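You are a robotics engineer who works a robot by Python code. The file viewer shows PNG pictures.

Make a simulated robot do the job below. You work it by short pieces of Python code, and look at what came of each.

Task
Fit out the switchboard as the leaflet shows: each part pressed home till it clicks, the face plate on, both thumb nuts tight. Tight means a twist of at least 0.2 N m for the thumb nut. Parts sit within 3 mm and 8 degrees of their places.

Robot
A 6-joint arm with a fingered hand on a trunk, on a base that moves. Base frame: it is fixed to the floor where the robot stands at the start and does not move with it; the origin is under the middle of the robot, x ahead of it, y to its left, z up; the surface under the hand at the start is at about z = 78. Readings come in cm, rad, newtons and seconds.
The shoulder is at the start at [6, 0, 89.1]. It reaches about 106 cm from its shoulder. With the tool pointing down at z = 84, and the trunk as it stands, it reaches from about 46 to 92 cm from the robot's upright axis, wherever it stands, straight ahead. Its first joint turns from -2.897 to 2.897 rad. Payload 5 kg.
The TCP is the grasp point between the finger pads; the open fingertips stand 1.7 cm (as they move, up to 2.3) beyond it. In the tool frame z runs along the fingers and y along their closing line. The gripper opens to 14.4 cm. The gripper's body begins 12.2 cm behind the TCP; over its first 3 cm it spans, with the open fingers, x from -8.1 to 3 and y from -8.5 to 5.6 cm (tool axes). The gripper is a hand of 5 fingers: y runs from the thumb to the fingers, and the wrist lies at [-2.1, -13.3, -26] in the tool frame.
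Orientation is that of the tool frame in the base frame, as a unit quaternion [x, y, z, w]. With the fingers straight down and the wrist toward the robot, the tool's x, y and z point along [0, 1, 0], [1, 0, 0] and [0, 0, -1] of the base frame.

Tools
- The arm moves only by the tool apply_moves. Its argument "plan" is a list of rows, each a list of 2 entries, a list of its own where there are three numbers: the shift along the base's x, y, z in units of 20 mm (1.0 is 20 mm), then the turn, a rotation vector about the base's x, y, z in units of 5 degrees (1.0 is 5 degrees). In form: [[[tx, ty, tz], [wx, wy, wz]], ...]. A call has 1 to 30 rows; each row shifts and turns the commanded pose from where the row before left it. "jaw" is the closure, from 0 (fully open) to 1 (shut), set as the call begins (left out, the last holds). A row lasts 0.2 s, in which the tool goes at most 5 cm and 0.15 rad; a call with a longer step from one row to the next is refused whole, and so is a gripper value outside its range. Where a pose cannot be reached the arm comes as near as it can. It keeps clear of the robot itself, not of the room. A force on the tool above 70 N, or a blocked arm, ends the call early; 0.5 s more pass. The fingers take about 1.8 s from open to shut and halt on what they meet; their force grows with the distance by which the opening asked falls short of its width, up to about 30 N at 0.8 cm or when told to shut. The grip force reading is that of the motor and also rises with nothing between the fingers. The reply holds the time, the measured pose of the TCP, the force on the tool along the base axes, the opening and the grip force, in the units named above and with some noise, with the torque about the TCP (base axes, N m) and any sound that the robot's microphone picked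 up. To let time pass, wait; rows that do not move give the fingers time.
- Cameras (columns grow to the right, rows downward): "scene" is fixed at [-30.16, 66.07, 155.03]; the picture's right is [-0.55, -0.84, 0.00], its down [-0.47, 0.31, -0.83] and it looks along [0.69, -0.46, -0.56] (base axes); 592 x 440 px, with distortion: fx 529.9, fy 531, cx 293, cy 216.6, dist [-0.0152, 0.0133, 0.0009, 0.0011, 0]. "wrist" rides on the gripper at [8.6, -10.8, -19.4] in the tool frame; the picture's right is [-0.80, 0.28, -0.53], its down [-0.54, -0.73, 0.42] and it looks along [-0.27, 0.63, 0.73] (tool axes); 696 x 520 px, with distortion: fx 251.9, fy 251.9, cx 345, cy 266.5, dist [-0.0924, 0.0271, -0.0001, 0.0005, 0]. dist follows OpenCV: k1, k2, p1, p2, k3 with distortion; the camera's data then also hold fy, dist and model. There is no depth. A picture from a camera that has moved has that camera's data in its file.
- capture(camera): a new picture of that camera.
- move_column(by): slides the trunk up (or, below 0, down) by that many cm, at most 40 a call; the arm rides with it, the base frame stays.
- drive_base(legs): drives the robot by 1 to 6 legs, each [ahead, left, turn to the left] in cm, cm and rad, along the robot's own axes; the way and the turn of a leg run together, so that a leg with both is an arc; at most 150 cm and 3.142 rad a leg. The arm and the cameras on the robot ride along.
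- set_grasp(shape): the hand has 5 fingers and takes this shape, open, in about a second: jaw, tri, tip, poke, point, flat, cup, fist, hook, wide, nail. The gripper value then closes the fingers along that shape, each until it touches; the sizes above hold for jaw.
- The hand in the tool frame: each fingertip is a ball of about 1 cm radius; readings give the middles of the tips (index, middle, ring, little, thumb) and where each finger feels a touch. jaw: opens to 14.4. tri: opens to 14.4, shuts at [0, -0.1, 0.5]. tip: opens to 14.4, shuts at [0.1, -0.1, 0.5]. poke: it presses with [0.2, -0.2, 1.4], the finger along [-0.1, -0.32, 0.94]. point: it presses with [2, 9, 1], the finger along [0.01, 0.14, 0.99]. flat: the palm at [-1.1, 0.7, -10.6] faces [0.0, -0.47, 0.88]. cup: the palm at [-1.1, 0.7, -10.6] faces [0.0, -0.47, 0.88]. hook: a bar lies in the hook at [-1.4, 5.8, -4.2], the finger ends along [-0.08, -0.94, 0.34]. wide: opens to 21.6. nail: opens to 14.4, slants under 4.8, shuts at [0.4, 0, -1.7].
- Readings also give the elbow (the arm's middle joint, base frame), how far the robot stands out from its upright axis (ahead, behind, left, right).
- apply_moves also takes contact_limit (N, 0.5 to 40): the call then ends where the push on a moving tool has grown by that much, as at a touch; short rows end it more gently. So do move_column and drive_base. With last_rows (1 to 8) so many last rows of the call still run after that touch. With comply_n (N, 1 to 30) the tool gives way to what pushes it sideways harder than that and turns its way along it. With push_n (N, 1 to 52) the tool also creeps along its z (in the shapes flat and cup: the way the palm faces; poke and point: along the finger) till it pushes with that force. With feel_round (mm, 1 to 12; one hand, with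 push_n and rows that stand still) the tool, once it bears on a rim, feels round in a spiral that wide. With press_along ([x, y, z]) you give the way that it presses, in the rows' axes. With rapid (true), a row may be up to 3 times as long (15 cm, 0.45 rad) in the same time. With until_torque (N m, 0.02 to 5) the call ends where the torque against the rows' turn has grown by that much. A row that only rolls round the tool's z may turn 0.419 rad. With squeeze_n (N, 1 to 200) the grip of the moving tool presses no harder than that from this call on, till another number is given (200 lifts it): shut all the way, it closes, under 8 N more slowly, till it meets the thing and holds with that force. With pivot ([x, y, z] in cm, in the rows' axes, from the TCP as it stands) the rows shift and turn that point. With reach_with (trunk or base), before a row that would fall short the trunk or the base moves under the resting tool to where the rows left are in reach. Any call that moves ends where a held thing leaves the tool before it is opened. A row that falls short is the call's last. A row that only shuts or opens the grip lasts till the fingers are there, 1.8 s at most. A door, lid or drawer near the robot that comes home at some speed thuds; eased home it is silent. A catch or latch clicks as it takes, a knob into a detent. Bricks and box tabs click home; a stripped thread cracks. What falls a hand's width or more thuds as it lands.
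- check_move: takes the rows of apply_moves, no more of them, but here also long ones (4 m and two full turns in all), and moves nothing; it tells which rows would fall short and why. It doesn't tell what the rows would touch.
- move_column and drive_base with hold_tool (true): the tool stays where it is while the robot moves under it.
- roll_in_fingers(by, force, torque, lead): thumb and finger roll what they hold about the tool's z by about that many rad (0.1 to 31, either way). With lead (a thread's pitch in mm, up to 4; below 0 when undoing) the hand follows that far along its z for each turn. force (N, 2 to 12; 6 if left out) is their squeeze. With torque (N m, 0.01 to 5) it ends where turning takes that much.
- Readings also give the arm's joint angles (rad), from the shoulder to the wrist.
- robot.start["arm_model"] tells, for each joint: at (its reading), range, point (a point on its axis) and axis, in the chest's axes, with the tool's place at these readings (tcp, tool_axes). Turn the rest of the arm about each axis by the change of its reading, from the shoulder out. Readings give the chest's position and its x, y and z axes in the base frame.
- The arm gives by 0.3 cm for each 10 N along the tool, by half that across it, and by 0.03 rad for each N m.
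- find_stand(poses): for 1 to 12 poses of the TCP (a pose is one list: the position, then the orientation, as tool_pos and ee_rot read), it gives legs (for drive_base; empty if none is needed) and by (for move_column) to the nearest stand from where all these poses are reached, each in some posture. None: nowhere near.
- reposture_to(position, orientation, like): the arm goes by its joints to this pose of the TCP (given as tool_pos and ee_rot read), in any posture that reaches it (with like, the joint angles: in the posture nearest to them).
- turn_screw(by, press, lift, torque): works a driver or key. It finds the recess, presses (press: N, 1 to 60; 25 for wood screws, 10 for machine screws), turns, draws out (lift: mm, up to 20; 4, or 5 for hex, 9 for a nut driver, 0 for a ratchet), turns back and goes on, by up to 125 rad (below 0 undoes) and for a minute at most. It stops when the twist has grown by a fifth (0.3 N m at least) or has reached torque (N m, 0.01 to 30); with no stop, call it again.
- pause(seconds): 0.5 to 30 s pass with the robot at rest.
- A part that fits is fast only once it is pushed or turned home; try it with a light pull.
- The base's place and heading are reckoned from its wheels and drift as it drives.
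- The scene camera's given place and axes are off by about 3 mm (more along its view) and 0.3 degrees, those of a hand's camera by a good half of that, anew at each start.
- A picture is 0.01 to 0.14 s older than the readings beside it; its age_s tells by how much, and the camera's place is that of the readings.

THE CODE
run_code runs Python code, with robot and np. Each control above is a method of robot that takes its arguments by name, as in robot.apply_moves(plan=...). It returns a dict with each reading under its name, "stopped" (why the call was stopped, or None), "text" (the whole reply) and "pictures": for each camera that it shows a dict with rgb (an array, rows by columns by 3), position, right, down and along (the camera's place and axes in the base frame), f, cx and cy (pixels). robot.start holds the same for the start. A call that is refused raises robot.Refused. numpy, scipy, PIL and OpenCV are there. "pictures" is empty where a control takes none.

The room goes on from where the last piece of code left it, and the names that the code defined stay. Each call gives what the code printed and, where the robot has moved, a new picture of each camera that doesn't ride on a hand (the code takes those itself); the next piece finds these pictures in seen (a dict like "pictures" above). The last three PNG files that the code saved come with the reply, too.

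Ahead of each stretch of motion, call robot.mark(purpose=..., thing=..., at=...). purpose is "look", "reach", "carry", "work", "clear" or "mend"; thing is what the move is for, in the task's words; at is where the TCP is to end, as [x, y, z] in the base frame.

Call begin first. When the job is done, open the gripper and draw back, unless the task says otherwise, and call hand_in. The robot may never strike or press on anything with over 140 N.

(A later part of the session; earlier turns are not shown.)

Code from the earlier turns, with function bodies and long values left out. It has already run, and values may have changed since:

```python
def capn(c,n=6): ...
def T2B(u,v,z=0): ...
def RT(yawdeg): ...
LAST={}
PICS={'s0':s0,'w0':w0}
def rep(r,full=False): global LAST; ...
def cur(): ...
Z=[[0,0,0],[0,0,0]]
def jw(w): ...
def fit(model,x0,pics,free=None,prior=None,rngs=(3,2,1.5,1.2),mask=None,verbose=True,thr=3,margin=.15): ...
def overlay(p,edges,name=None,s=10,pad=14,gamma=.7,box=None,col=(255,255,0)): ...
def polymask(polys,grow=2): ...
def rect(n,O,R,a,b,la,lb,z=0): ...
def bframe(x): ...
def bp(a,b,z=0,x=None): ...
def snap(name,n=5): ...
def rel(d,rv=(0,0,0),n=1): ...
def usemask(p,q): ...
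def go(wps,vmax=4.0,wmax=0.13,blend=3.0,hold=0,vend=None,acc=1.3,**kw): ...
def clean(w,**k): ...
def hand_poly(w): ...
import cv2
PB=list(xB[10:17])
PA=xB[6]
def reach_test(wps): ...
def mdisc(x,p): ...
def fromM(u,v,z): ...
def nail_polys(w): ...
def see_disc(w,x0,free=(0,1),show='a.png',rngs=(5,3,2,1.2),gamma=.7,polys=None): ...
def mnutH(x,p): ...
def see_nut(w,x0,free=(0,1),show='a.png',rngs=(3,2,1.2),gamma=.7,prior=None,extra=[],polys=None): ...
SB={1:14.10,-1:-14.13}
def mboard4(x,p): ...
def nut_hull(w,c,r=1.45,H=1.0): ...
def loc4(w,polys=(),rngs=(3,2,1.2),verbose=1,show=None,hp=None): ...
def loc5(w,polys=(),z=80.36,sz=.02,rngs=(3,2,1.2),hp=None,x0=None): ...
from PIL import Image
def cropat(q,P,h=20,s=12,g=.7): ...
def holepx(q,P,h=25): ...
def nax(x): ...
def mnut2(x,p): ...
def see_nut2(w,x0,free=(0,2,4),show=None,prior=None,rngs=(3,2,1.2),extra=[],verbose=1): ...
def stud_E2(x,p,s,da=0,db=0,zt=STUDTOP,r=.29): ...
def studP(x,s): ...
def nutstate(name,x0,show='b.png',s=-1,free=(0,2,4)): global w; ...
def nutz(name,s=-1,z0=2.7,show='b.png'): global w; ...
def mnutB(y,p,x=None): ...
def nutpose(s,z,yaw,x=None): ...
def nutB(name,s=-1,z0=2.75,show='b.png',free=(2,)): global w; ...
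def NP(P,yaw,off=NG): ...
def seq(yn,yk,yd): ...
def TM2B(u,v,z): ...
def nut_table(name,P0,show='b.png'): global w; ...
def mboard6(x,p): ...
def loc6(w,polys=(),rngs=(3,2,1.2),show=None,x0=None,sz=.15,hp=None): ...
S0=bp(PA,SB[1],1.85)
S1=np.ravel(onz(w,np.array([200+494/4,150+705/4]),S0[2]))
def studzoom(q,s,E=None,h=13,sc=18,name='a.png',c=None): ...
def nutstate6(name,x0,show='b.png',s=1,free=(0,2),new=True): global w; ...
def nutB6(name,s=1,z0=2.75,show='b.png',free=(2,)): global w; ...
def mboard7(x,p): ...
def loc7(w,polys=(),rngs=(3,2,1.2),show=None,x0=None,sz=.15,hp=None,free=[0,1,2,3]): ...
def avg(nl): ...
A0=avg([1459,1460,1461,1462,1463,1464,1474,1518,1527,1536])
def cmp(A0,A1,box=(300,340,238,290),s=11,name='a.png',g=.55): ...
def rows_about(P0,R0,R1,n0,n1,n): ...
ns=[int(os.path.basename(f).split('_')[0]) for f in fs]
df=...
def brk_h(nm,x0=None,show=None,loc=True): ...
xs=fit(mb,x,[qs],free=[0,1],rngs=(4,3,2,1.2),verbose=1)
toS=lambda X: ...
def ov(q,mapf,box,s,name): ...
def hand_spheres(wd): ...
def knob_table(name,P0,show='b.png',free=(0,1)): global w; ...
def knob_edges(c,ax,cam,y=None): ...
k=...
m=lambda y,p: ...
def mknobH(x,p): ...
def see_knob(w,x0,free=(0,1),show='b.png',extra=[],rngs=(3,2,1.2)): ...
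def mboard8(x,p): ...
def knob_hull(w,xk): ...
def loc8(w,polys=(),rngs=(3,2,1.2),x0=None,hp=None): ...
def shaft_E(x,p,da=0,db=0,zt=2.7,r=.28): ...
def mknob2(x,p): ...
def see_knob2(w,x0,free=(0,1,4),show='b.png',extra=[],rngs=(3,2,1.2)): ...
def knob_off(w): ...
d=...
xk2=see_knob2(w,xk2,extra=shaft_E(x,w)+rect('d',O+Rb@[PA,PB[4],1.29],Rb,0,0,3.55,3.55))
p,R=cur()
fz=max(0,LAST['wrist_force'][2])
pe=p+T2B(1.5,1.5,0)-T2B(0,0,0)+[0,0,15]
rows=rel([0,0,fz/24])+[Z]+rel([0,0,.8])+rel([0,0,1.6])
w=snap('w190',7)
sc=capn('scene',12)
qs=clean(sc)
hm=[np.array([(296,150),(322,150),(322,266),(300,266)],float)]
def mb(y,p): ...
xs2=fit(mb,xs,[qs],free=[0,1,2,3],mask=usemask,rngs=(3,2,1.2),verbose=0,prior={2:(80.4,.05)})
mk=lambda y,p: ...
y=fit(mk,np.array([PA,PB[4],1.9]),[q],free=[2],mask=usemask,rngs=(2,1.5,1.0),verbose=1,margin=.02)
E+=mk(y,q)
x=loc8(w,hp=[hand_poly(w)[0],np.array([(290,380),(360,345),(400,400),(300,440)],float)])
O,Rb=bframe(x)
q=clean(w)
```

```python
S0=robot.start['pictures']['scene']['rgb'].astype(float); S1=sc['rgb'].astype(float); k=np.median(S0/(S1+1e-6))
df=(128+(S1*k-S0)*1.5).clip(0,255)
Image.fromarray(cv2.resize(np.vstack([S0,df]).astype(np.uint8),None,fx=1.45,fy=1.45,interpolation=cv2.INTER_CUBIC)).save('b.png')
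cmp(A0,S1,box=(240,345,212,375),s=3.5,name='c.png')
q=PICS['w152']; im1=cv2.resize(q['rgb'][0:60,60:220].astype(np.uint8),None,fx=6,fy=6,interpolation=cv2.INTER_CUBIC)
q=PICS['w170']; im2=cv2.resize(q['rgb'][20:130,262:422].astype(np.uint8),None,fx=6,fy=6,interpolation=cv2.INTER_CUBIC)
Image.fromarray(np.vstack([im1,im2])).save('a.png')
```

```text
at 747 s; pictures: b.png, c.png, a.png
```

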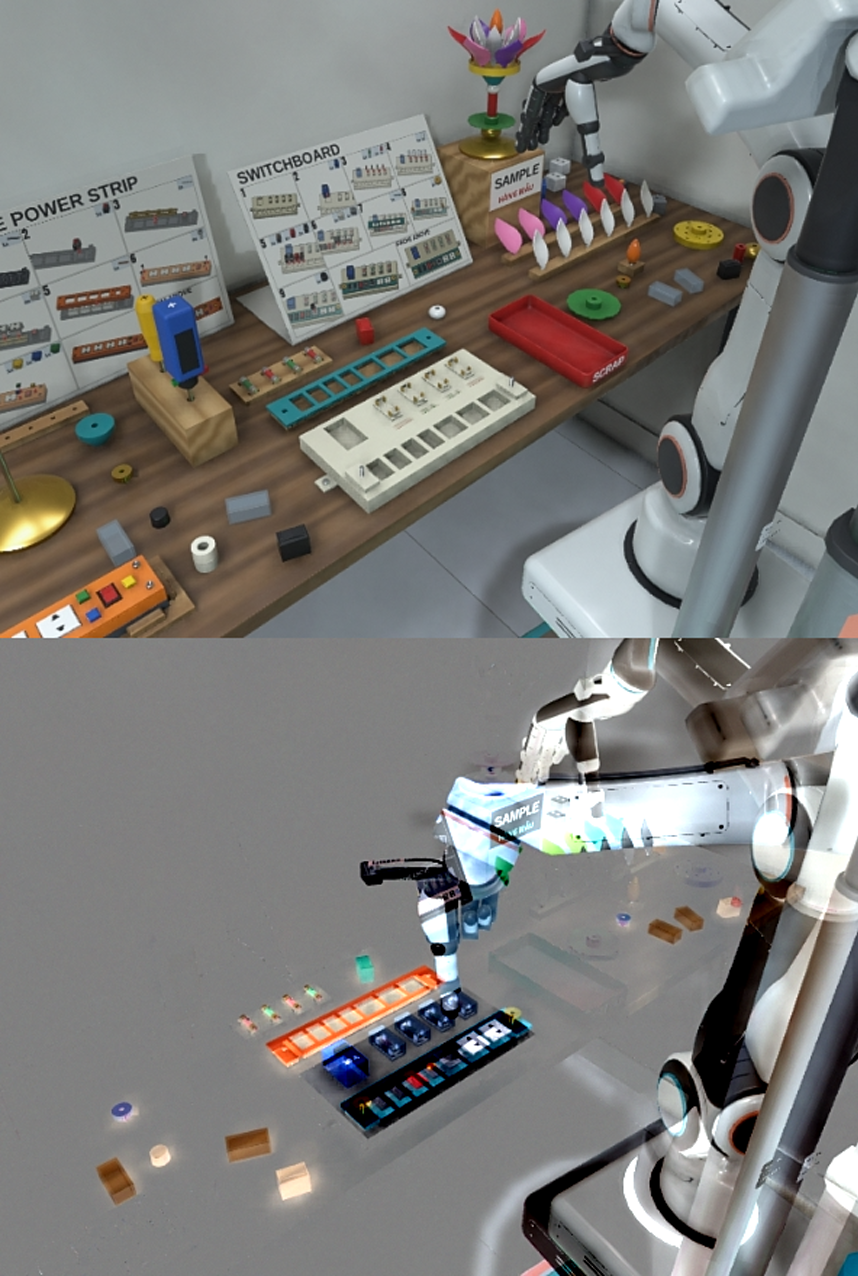

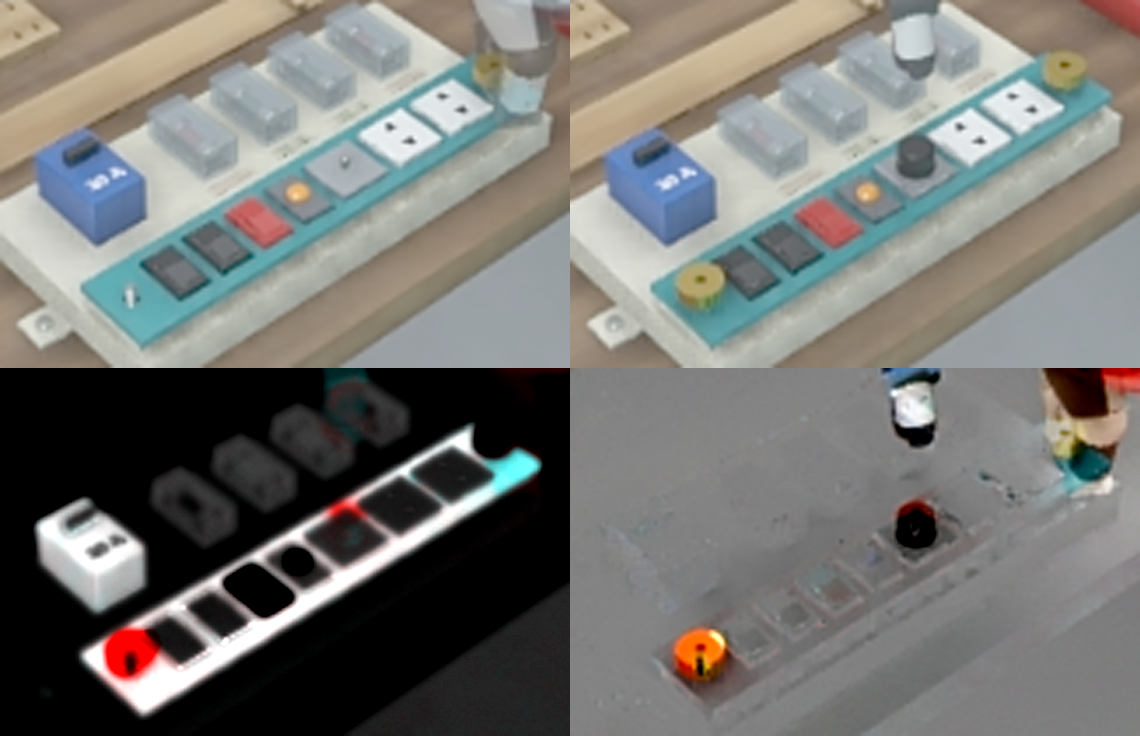

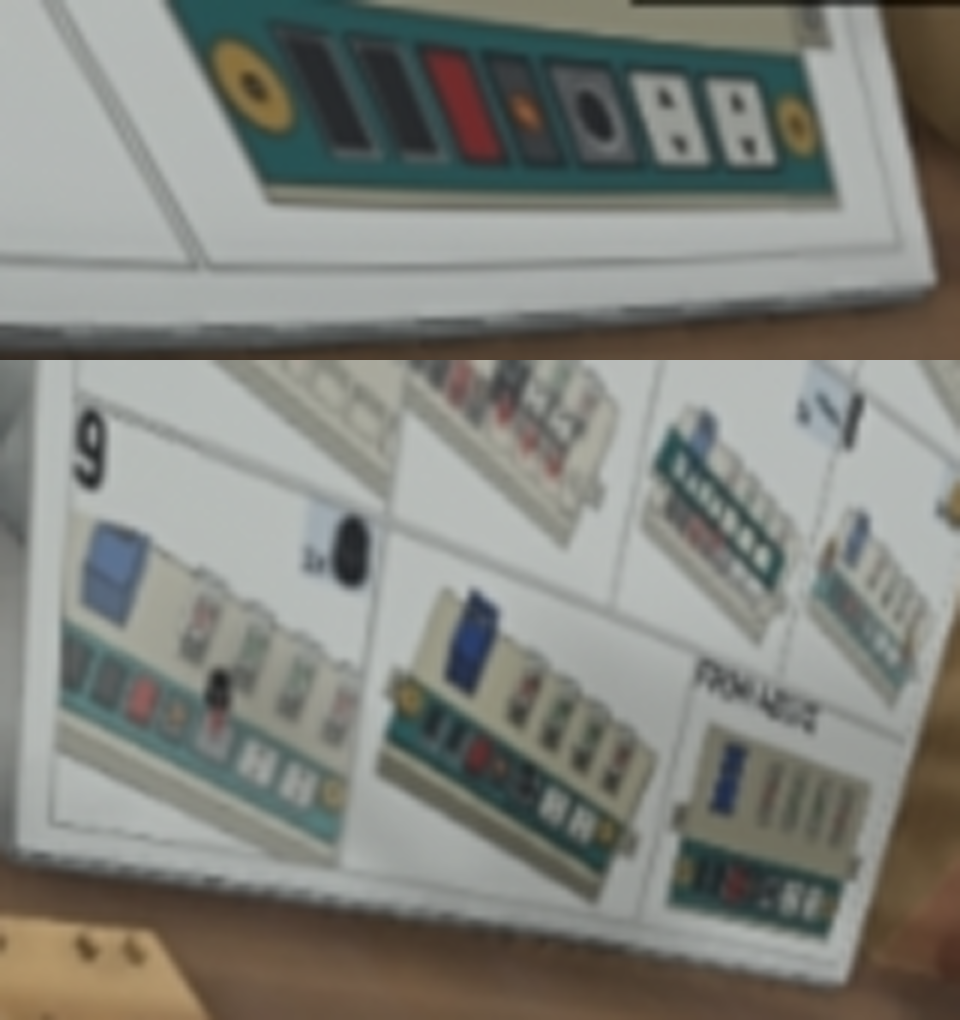

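Request:
hand_in()

```text
Handed in.
```

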